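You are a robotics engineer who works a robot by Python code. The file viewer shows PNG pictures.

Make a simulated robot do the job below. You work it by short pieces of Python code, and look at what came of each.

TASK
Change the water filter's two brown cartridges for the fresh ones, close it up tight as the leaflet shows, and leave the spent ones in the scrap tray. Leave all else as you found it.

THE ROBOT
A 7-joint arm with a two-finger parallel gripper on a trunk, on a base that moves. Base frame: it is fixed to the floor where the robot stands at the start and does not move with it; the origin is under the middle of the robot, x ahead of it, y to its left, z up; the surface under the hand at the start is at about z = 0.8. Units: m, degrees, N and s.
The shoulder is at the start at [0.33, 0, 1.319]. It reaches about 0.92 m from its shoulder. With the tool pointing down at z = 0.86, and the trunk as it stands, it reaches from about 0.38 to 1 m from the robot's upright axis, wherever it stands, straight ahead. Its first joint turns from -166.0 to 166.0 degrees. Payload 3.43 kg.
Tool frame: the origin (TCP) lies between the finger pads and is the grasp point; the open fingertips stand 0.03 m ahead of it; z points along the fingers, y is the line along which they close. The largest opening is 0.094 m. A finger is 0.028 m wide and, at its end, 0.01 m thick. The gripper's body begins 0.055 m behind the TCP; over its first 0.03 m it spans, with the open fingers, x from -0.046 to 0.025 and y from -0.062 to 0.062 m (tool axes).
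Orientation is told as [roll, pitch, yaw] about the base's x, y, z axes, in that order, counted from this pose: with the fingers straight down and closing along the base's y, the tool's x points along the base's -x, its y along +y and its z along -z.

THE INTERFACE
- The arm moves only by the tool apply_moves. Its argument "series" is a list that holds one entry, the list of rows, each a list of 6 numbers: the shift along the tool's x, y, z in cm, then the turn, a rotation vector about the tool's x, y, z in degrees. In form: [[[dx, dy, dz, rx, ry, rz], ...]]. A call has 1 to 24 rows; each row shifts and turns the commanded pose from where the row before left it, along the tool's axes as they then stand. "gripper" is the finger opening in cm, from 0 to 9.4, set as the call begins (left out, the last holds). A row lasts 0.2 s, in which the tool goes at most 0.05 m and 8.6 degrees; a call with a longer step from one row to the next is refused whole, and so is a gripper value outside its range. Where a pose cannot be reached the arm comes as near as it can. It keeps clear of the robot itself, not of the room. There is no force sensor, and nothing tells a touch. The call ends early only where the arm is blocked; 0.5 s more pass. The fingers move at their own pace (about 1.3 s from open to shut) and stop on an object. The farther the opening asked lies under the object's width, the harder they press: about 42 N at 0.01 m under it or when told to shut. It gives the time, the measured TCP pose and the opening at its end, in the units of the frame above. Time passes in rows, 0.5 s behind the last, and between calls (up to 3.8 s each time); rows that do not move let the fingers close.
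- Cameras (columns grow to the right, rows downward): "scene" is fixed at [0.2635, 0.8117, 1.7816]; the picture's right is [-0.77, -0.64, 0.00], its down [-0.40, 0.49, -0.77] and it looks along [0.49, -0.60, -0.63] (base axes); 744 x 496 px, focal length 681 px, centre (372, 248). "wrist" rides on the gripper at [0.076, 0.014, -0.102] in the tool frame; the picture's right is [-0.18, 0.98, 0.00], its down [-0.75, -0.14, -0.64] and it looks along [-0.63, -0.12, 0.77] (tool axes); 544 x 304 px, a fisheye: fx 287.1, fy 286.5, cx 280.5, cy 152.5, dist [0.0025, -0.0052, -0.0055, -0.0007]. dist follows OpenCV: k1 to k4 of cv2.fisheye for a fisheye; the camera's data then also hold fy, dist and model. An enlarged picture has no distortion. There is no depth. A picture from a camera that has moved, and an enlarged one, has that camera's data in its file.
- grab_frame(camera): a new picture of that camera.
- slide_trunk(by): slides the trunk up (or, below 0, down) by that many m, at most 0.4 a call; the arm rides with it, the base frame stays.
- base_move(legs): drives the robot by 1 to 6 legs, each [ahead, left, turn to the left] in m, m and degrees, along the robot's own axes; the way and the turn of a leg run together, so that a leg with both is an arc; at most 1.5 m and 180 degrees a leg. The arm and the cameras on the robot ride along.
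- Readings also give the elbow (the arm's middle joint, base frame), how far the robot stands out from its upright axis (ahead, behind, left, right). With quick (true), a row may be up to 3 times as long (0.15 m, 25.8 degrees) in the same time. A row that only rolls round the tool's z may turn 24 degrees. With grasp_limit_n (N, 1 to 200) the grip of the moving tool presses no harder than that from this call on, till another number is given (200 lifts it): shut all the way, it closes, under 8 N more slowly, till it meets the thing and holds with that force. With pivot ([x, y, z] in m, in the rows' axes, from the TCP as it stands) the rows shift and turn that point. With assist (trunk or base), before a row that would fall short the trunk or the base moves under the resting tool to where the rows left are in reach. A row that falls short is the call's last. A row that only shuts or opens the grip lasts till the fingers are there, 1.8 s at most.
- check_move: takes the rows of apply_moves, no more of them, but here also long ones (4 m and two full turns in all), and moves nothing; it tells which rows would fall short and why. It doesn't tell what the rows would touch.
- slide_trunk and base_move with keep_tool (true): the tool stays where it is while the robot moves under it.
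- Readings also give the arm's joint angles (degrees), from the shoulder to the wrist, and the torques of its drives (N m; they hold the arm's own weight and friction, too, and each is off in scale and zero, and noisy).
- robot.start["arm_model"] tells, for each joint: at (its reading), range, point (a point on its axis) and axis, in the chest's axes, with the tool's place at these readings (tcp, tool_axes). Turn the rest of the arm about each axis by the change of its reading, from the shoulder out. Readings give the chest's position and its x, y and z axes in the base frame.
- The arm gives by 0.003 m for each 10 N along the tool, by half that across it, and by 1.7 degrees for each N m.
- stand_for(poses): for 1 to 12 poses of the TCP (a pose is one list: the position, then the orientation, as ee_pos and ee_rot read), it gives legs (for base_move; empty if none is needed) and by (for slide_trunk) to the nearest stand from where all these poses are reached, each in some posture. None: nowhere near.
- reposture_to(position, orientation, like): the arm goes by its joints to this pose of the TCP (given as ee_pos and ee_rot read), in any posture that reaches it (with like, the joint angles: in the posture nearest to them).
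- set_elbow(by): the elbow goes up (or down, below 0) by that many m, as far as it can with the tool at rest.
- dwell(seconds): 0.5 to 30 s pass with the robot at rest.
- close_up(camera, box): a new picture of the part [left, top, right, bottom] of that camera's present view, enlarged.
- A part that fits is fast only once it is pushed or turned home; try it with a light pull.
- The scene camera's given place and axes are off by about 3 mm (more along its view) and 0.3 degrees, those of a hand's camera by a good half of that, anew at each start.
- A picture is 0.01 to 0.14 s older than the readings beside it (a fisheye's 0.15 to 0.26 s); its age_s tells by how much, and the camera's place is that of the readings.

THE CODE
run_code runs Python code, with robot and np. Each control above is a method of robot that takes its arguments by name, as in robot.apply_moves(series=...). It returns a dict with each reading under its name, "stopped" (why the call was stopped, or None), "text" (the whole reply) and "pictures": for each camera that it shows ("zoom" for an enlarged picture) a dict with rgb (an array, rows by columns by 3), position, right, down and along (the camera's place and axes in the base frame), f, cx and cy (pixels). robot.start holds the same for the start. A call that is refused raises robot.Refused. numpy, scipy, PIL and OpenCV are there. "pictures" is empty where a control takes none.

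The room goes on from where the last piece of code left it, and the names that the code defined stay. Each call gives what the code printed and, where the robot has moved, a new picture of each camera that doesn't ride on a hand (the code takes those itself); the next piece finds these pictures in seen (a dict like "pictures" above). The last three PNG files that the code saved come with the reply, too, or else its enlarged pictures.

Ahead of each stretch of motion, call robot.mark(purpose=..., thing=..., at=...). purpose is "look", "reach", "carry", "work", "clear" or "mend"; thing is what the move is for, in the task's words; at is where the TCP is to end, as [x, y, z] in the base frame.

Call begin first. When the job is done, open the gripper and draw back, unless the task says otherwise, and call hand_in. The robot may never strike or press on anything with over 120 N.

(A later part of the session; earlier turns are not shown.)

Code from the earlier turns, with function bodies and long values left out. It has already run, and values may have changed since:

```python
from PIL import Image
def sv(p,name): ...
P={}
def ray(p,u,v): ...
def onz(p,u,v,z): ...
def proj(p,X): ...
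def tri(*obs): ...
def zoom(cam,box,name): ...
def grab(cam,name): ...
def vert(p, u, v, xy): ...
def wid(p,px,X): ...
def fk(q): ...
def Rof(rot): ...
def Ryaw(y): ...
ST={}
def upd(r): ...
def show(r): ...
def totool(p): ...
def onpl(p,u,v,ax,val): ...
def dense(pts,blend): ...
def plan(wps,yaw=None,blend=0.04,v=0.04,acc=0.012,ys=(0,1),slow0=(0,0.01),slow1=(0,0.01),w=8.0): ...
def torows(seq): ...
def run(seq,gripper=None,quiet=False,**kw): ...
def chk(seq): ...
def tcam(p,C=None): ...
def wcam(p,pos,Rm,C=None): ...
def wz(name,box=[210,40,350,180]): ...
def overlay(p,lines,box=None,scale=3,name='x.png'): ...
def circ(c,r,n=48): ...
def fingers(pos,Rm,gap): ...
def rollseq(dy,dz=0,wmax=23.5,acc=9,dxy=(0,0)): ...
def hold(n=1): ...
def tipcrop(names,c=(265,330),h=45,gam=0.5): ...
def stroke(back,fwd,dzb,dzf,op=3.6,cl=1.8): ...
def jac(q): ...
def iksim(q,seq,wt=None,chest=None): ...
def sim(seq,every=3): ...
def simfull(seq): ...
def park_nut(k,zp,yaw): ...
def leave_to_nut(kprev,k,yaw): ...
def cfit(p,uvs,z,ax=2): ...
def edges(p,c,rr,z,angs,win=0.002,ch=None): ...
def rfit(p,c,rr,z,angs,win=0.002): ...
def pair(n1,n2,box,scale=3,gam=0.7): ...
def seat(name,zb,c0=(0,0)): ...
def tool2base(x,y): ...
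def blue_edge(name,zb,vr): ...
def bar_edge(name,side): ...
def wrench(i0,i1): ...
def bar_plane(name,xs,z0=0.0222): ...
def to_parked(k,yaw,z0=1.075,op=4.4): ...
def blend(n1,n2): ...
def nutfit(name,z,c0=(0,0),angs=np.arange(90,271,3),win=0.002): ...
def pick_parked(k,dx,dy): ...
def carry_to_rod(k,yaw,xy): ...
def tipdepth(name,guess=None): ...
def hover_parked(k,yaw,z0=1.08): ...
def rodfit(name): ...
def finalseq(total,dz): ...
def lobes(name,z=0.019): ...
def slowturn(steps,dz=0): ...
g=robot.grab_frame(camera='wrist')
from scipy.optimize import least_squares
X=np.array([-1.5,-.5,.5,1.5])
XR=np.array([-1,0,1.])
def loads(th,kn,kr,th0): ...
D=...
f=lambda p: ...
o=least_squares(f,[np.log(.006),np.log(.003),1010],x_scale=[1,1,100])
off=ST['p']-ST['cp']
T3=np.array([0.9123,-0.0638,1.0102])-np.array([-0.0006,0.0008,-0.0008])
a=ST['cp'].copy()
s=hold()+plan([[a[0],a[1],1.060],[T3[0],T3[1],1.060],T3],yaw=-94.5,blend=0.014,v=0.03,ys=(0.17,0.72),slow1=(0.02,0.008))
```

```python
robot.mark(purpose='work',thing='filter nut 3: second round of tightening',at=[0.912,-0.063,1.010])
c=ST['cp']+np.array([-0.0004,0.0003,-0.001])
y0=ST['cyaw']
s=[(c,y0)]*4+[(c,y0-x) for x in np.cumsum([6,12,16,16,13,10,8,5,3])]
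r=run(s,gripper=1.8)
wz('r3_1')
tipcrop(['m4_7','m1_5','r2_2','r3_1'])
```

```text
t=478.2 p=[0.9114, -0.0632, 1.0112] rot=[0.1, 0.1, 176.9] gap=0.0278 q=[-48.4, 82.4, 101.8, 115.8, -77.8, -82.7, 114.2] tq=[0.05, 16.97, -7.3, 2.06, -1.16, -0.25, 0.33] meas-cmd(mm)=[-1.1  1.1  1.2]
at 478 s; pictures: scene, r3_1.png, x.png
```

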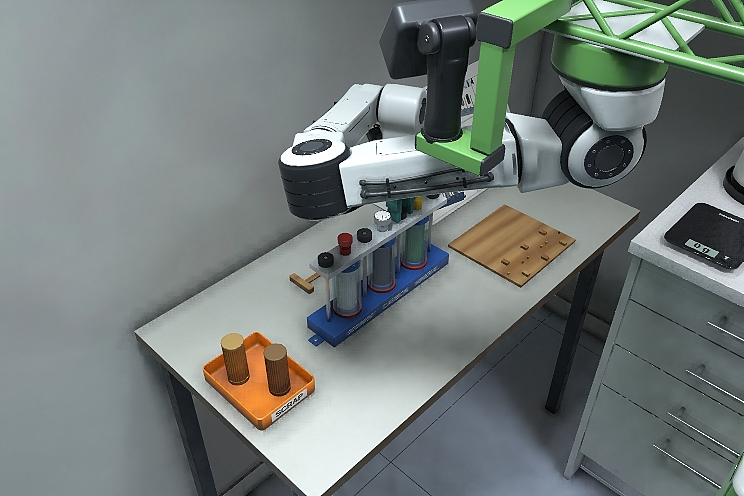

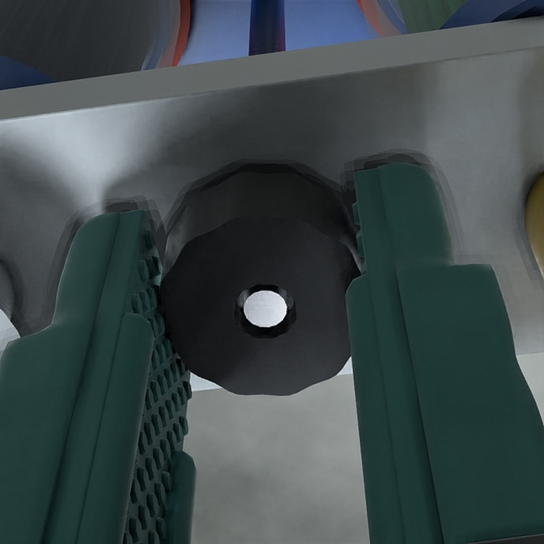

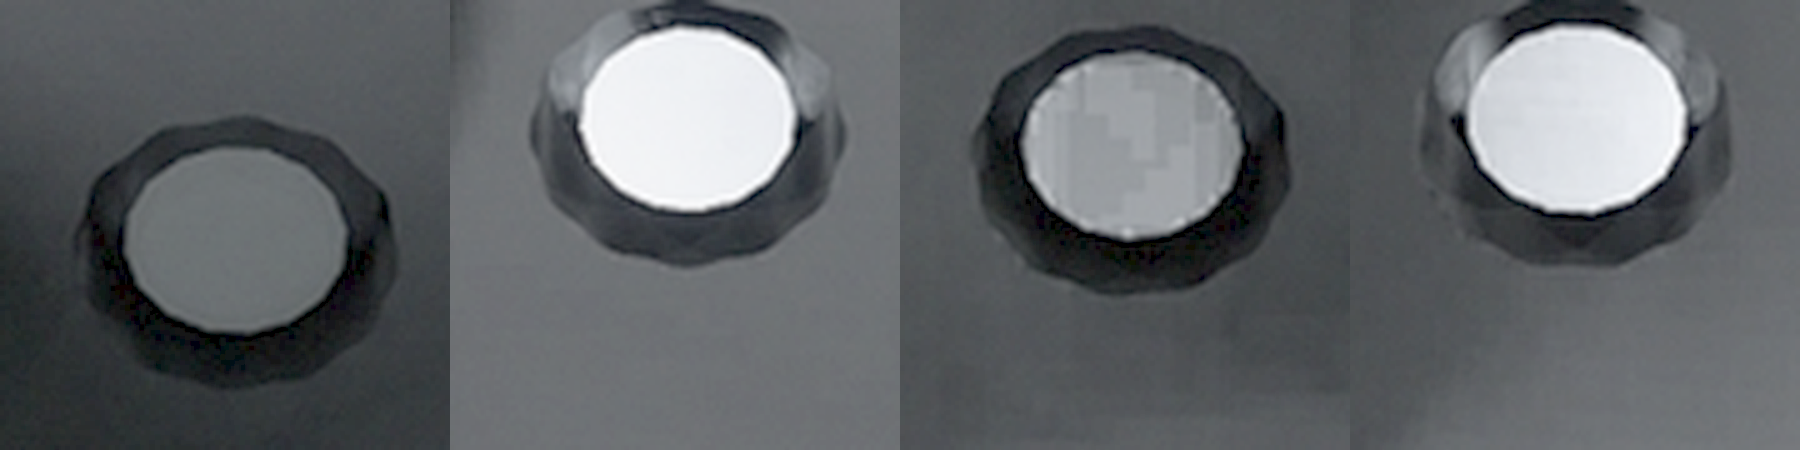

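```python
E=np.array([0.75,-0.08,1.13])
robot.mark(purpose='clear',thing='water filter',at=[float(x) for x in E])
a=ST['cp'].copy()
s=hold()+plan([[a[0],a[1],1.10],E],blend=0.035,v=0.04,slow0=(0.02,0.012))
k=next(i for i,(p,y) in enumerate(s) if p[2]>1.085)+1
for p,y in s: print(np.round(p,4),round(y,1))
print(k)
run(s[:k],gripper=3.45)
grab('wrist','end_w0') if 'grab' in globals() else None
run(s[k:],gripper=8.0)
```

```text
[ 0.9125 -0.0643  1.01  ] -183.5
[ 0.9125 -0.0643  1.0168] -183.5
[ 0.9125 -0.0643  1.0277] -183.5
[ 0.9125 -0.0643  1.042 ] -183.5
[ 0.9125 -0.0643  1.0662] -183.5
[ 0.9003 -0.0655  1.0965] -183.5
[ 0.8665 -0.0687  1.1085] -183.5
[ 0.8308 -0.0722  1.1151] -183.5
[ 0.7967 -0.0755  1.1214] -183.5
[ 0.7713 -0.0779  1.1261] -183.5
[ 0.7558 -0.0794  1.1289] -183.5
[ 0.75 -0.08  1.13] -183.5
6
t=480.3 p=[0.897, -0.0639, 1.0972] rot=[0.1, 0.2, 176.3] gap=0.0348 q=[-49.2, 86.0, 89.5, 121.0, -86.7, -92.3, 112.0] tq=[0.17, 16.51, -8.2, -0.43, -0.95, -0.01, 0.16] meas-cmd(mm)=[-3.3  1.6  0.7]
t=481.8 p=[0.7493, -0.0775, 1.1297] rot=[-0.2, 0.2, 176.3] gap=0.0803 q=[-45.1, 85.8, 84.7, 146.1, -92.0, -96.6, 82.8] tq=[0.43, 14.37, -6.28, -1.32, -0.96, -0.08, 0.07] meas-cmd(mm)=[-0.7  2.5 -0.3]
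at 482 s; pictures: scene, end_w0.png
```

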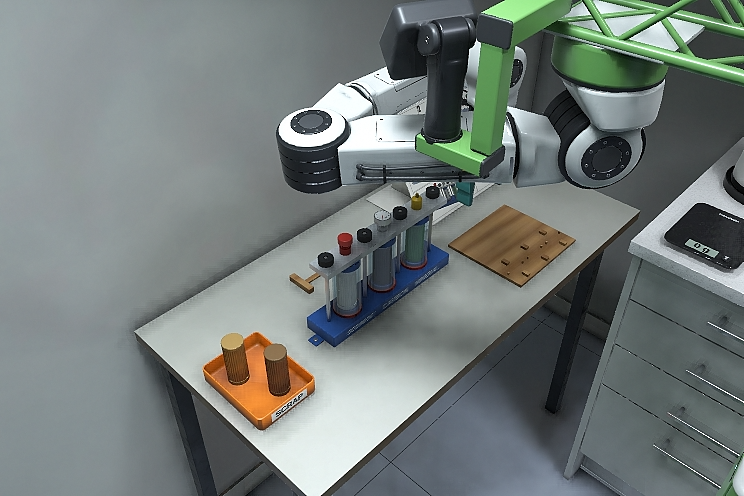

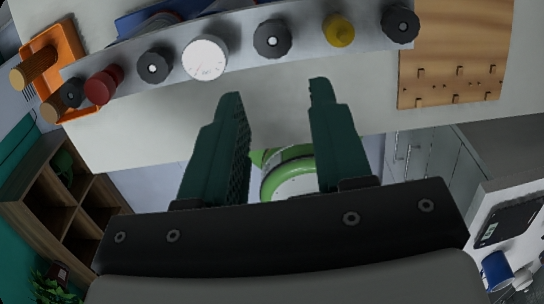

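```python
sc=seen['scene']
def boxof(n):
    p=P[n]; h,w=p['rgb'].shape[:2]
    al=np.array(p['along']); R=np.array([sc['right'],sc['down'],sc['along']])
    out=[]
    for u,v in ((0,h/2),(w,h/2),(w/2,0),(w/2,h)):
        d=al+np.array(p['right'])*(u-p['cx'])/p['f']+np.array(p['down'])*(v-p['cy'])/p['f']; c=R@d
        out.append((sc['cx']+sc['f']*c[0]/c[2],sc['cy']+sc['f']*c[1]/c[2]))
    return [round(out[0][0]),round(out[2][1]),round(out[1][0]),round(out[3][1])]
for n in ['s_top','s_top2','s_mid','s_f','s_tray','s_tube']: print(n,boxof(n),P[n]['rgb'].shape)
rows=[]
for n in ['s_top','s_top2','s_mid']:
    p=robot.close_up(camera='scene',box=boxof(n))['pictures']['zoom']; P[n+'_end']=p
    rows.append(np.hstack([P[n]['rgb'],p['rgb'],blend(n,n+'_end')]))
Image.fromarray(np.vstack(rows)).save('final_cmp.png')
zoom('scene',[285,170,465,350],'final_f')
zoom('scene',[190,320,330,440],'final_tray')
```

```text
s_top [290, 205, 410, 285] (496, 744, 3)
s_top2 [360, 175, 480, 255] (496, 744, 3)
s_mid [340, 205, 460, 285] (496, 744, 3)
s_f [245, 170, 515, 350] (496, 744, 3)
s_tray [180, 320, 345, 430] (496, 744, 3)
s_tube [305, 255, 425, 335] (496, 744, 3)
at 482 s; pictures: final_f.png, final_tray.png
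```

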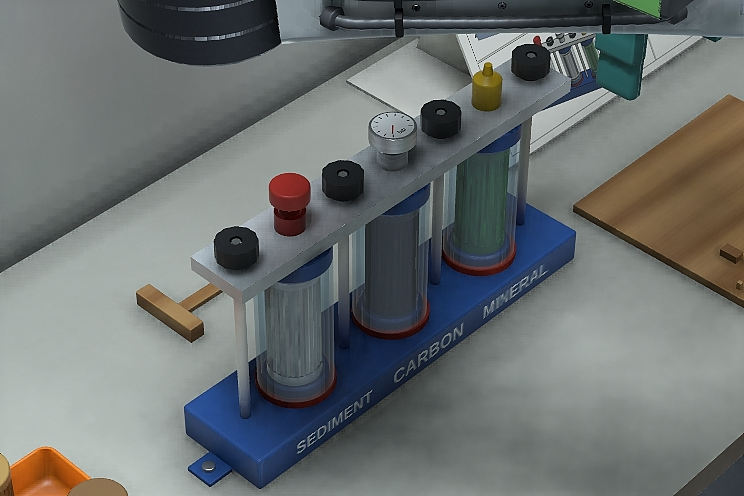

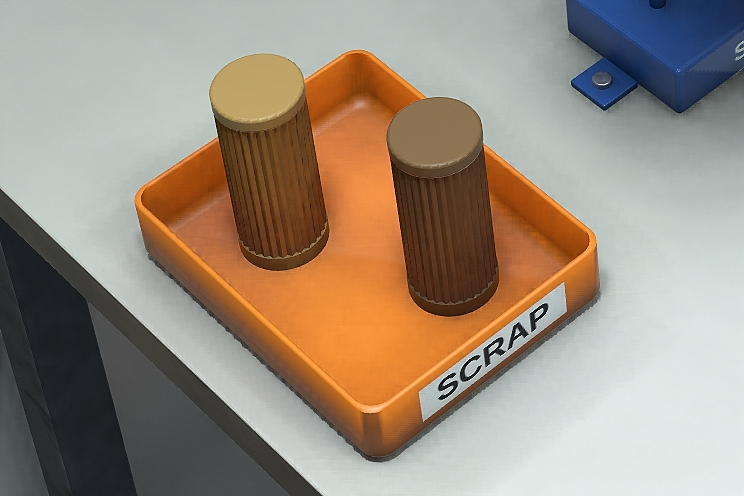

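View /workdir/runs/start0/final_cmp.png

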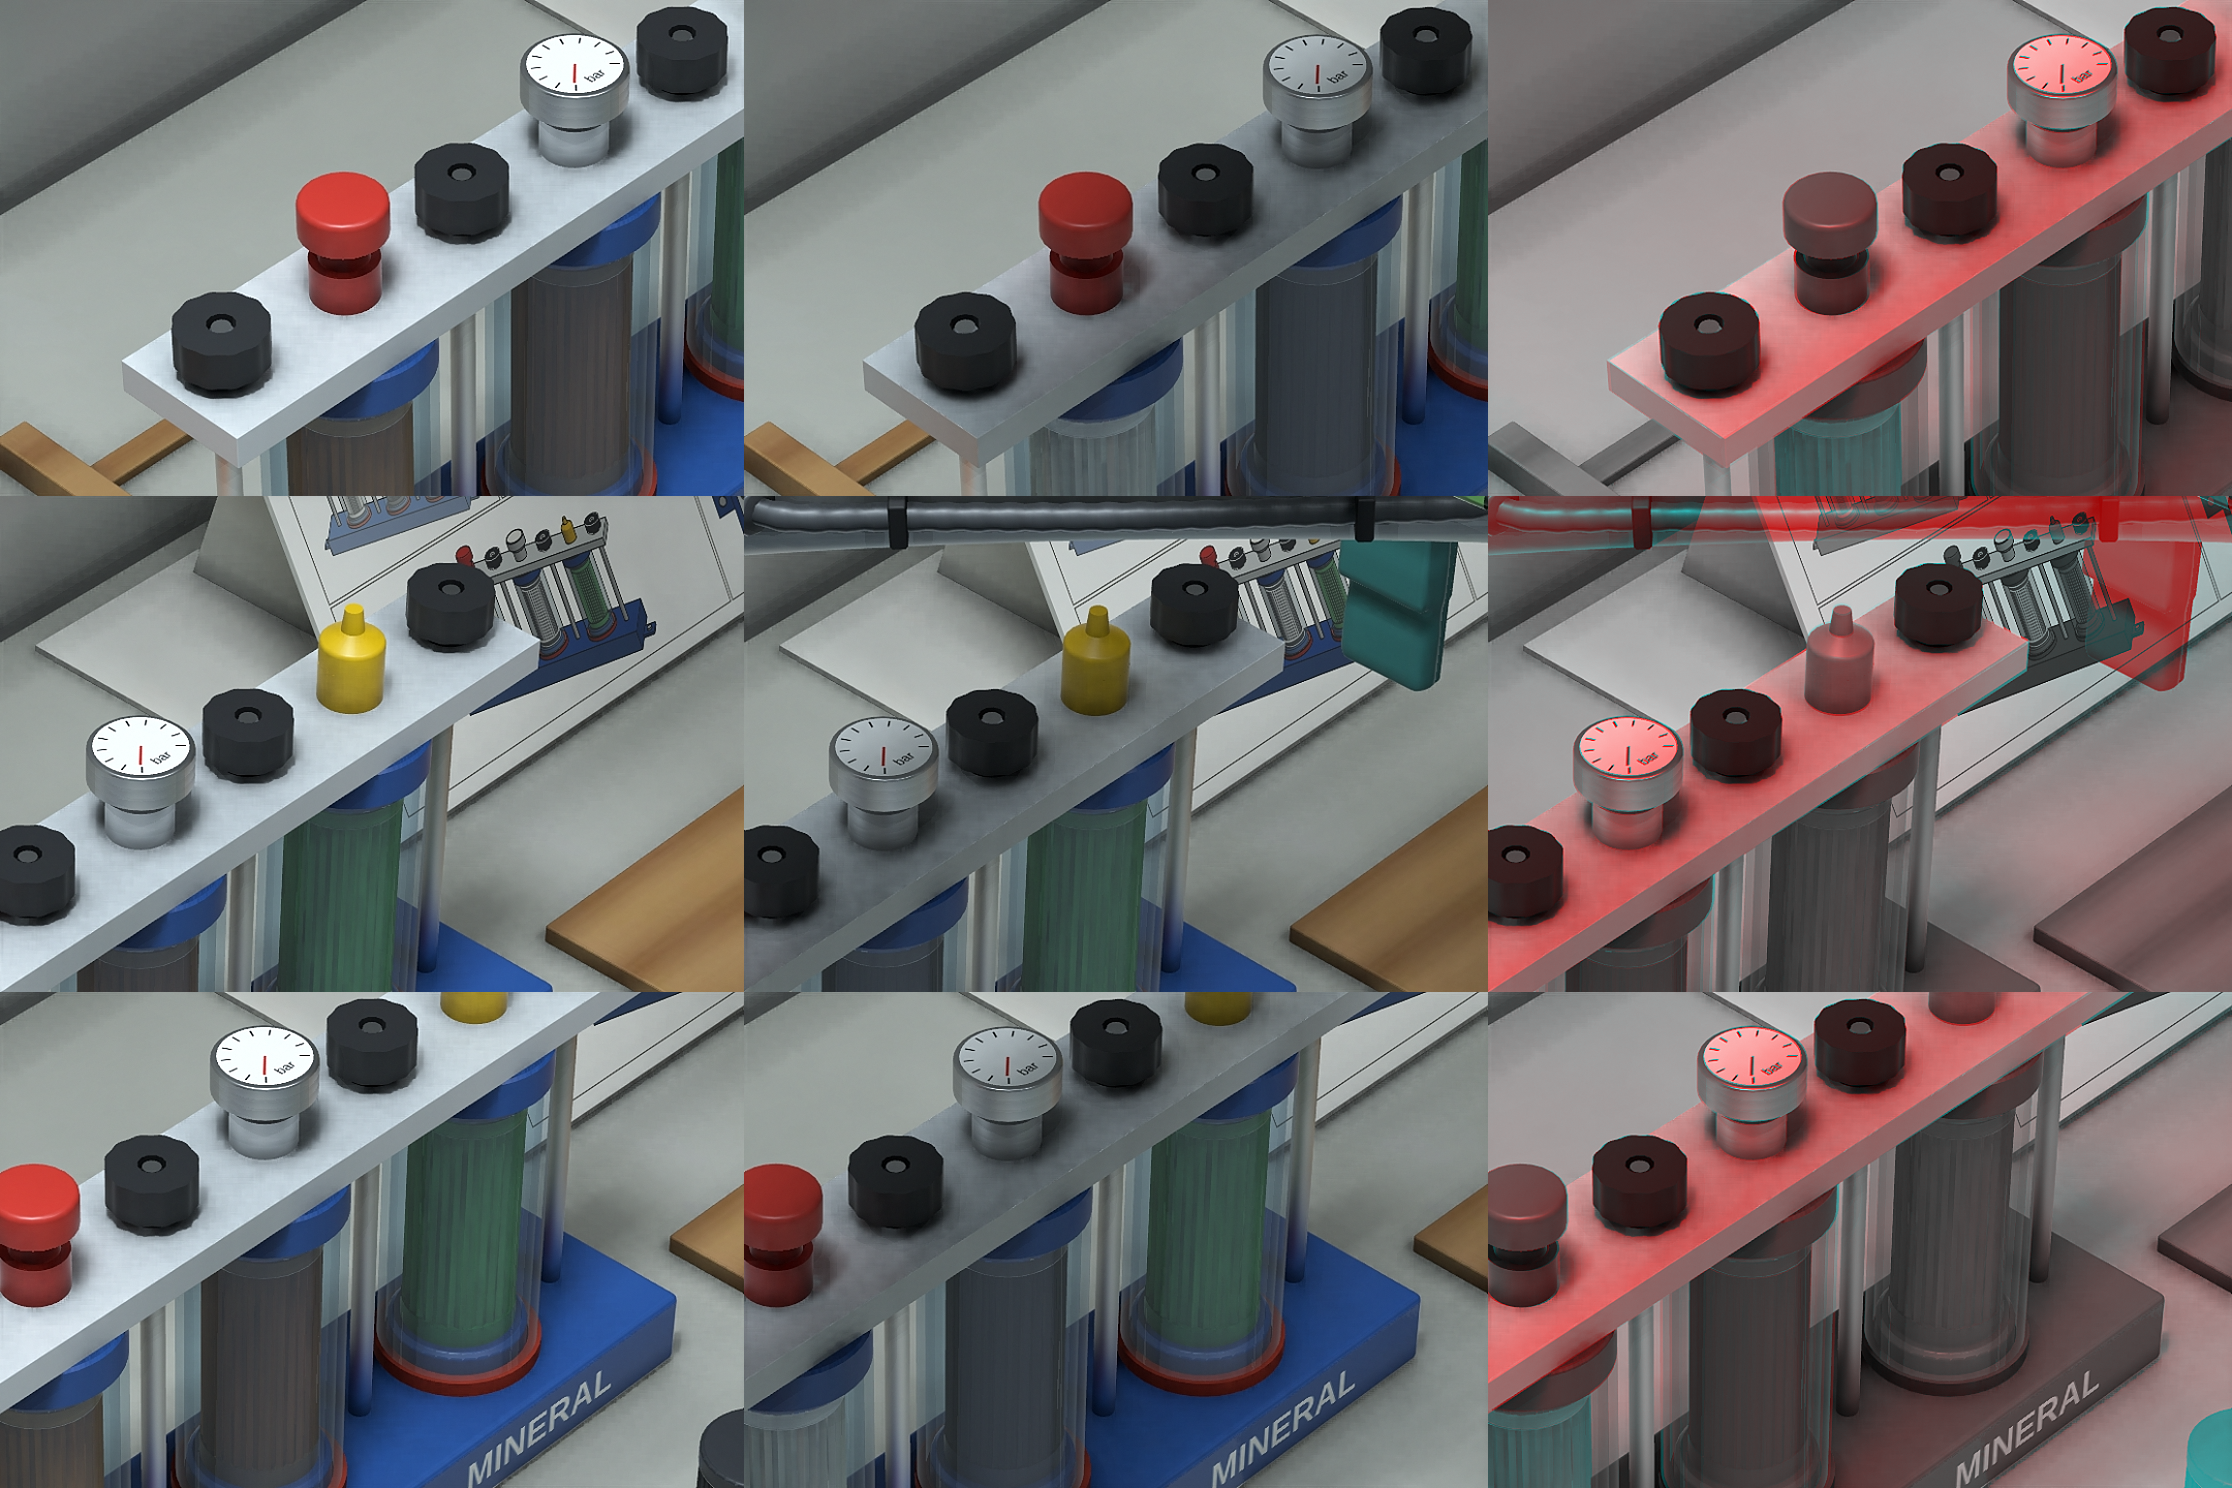

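```python
rows=[]
for n in ['s_f','s_tube','s_tray']:
    p=robot.close_up(camera='scene',box=boxof(n))['pictures']['zoom']; P[n+'_end']=p
    rows.append(np.hstack([P[n]['rgb'],p['rgb'],blend(n,n+'_end')]))
P['s0']=robot.start['pictures']['scene'] if 'pictures' in robot.start else robot.start['scene']
P['sE']=robot.grab_frame(camera='scene')['pictures']['scene']
rows.append(np.hstack([P['s0']['rgb'],P['sE']['rgb'],blend('s0','sE')]))
Image.fromarray(np.vstack(rows)).save('final_cmp2.png')
```

```text
at 482 s; pictures: none, as the robot has not moved
```

View /workdir/runs/start0/final_cmp2.png

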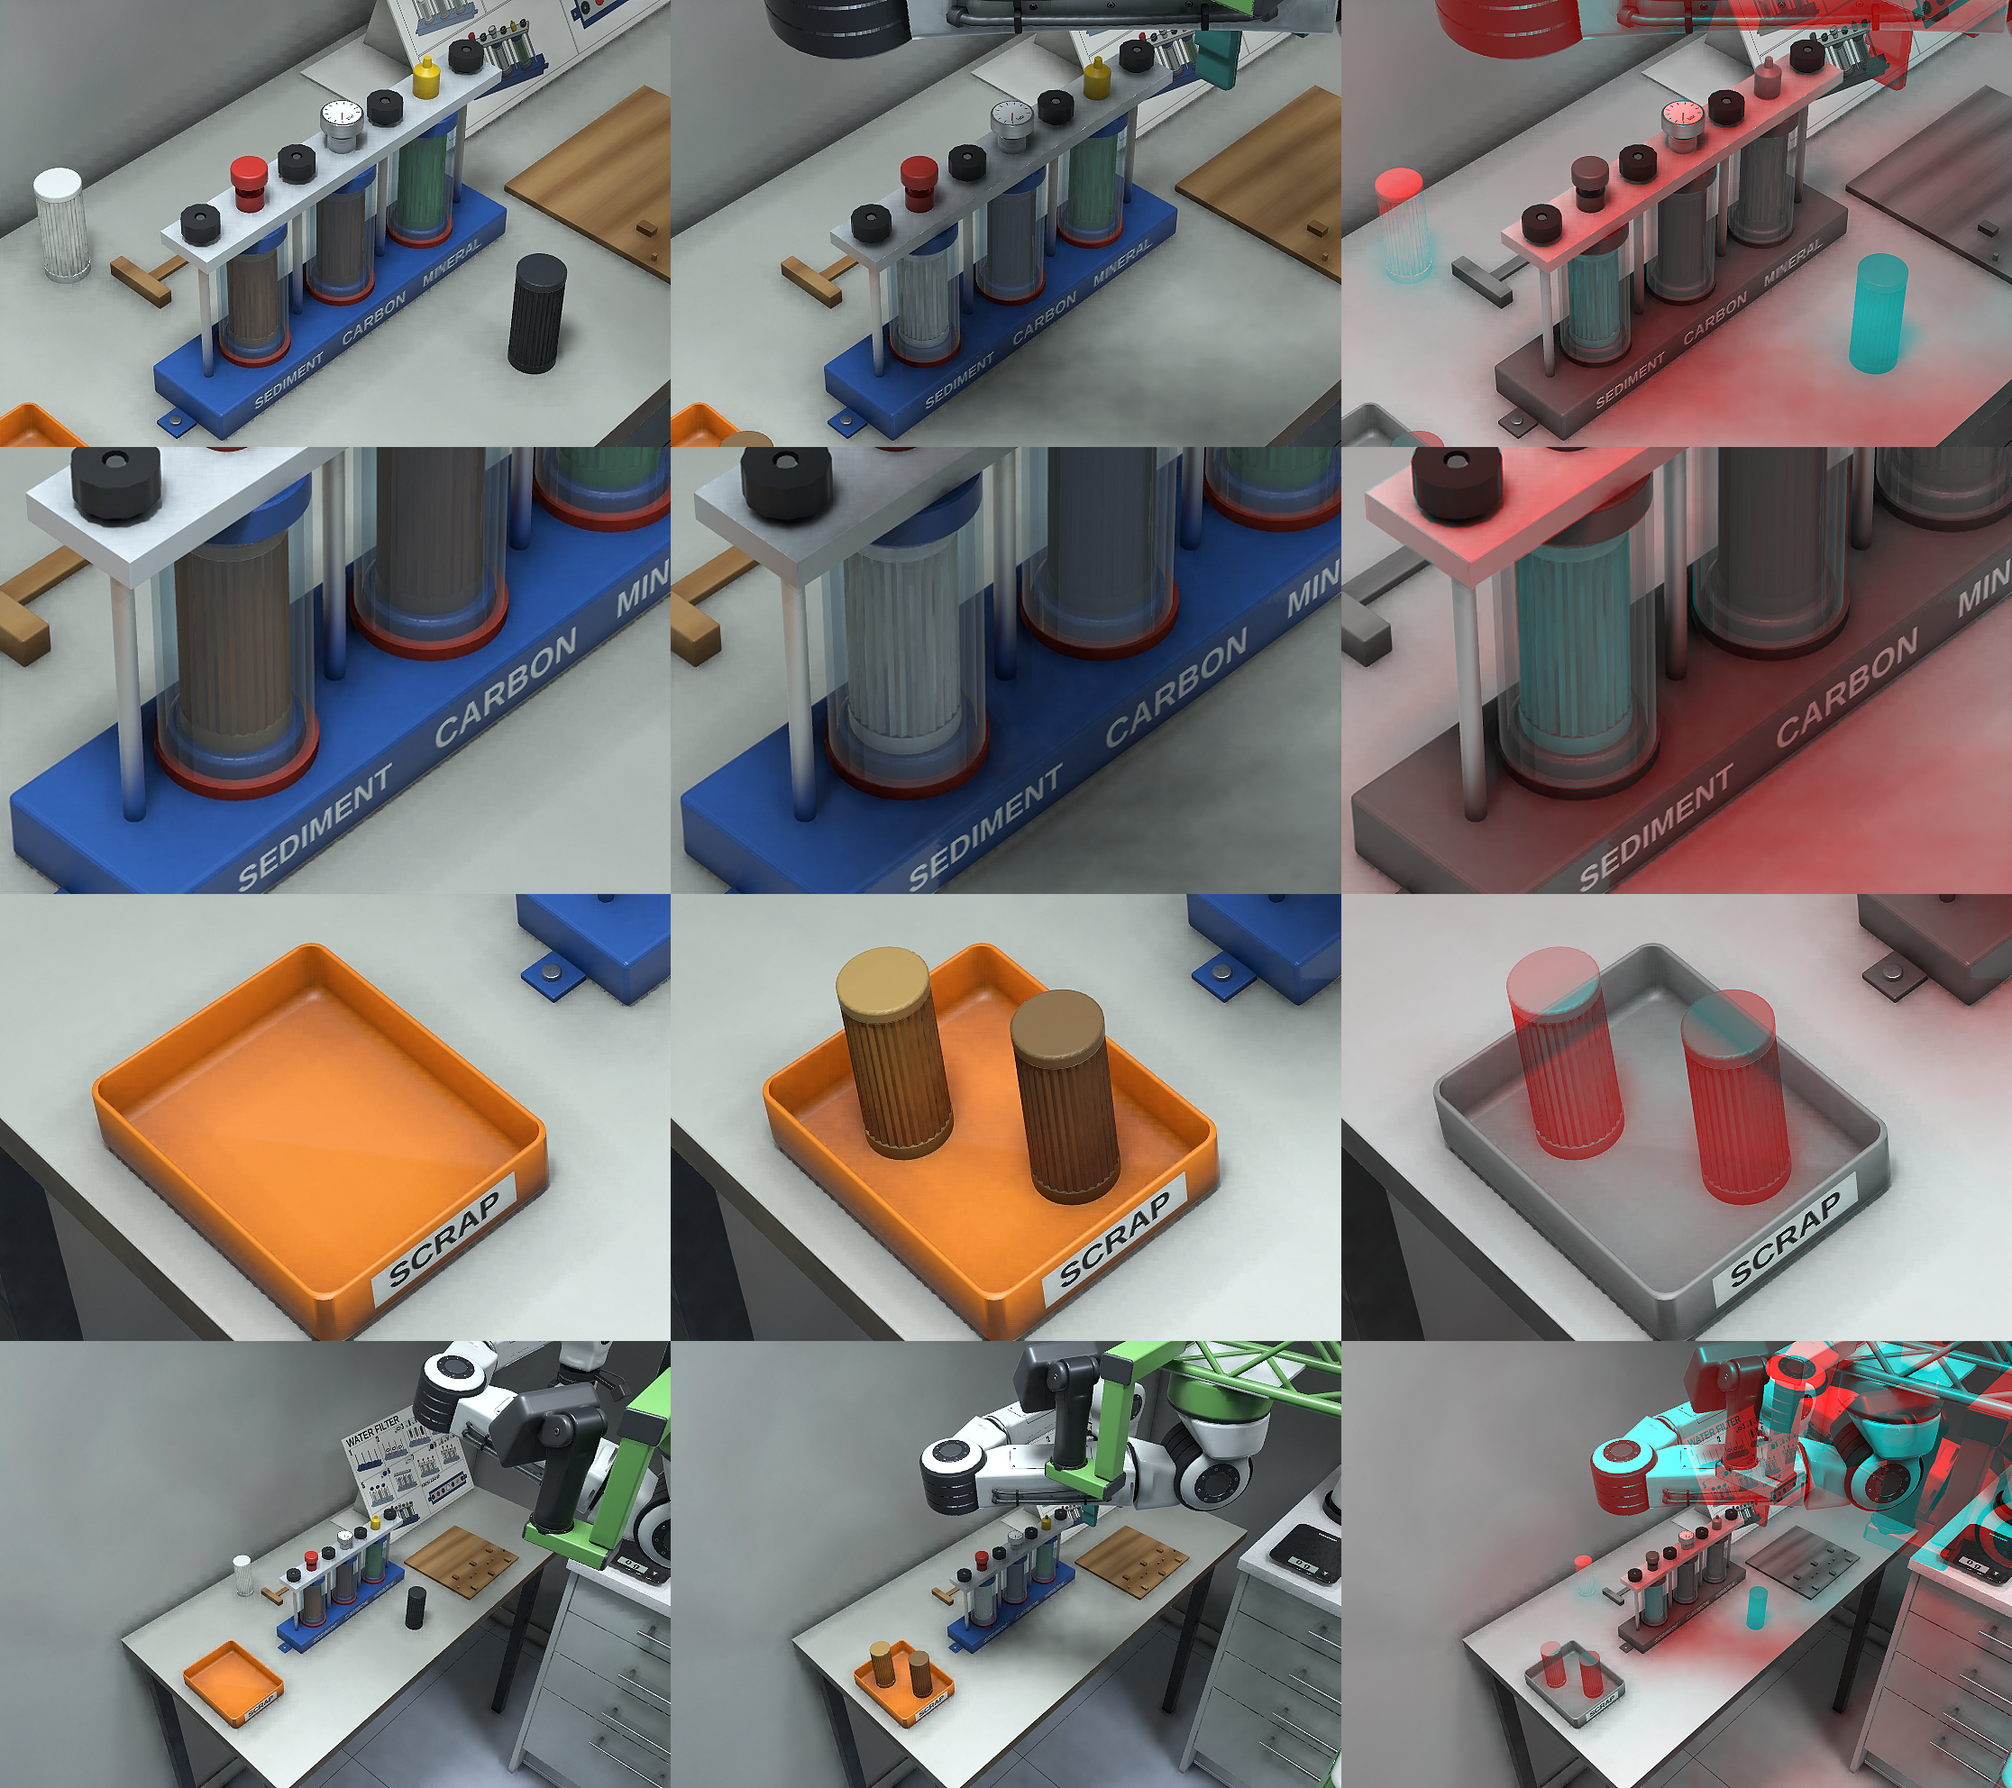

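Request:
hand_in()

```text
Handed in.
```

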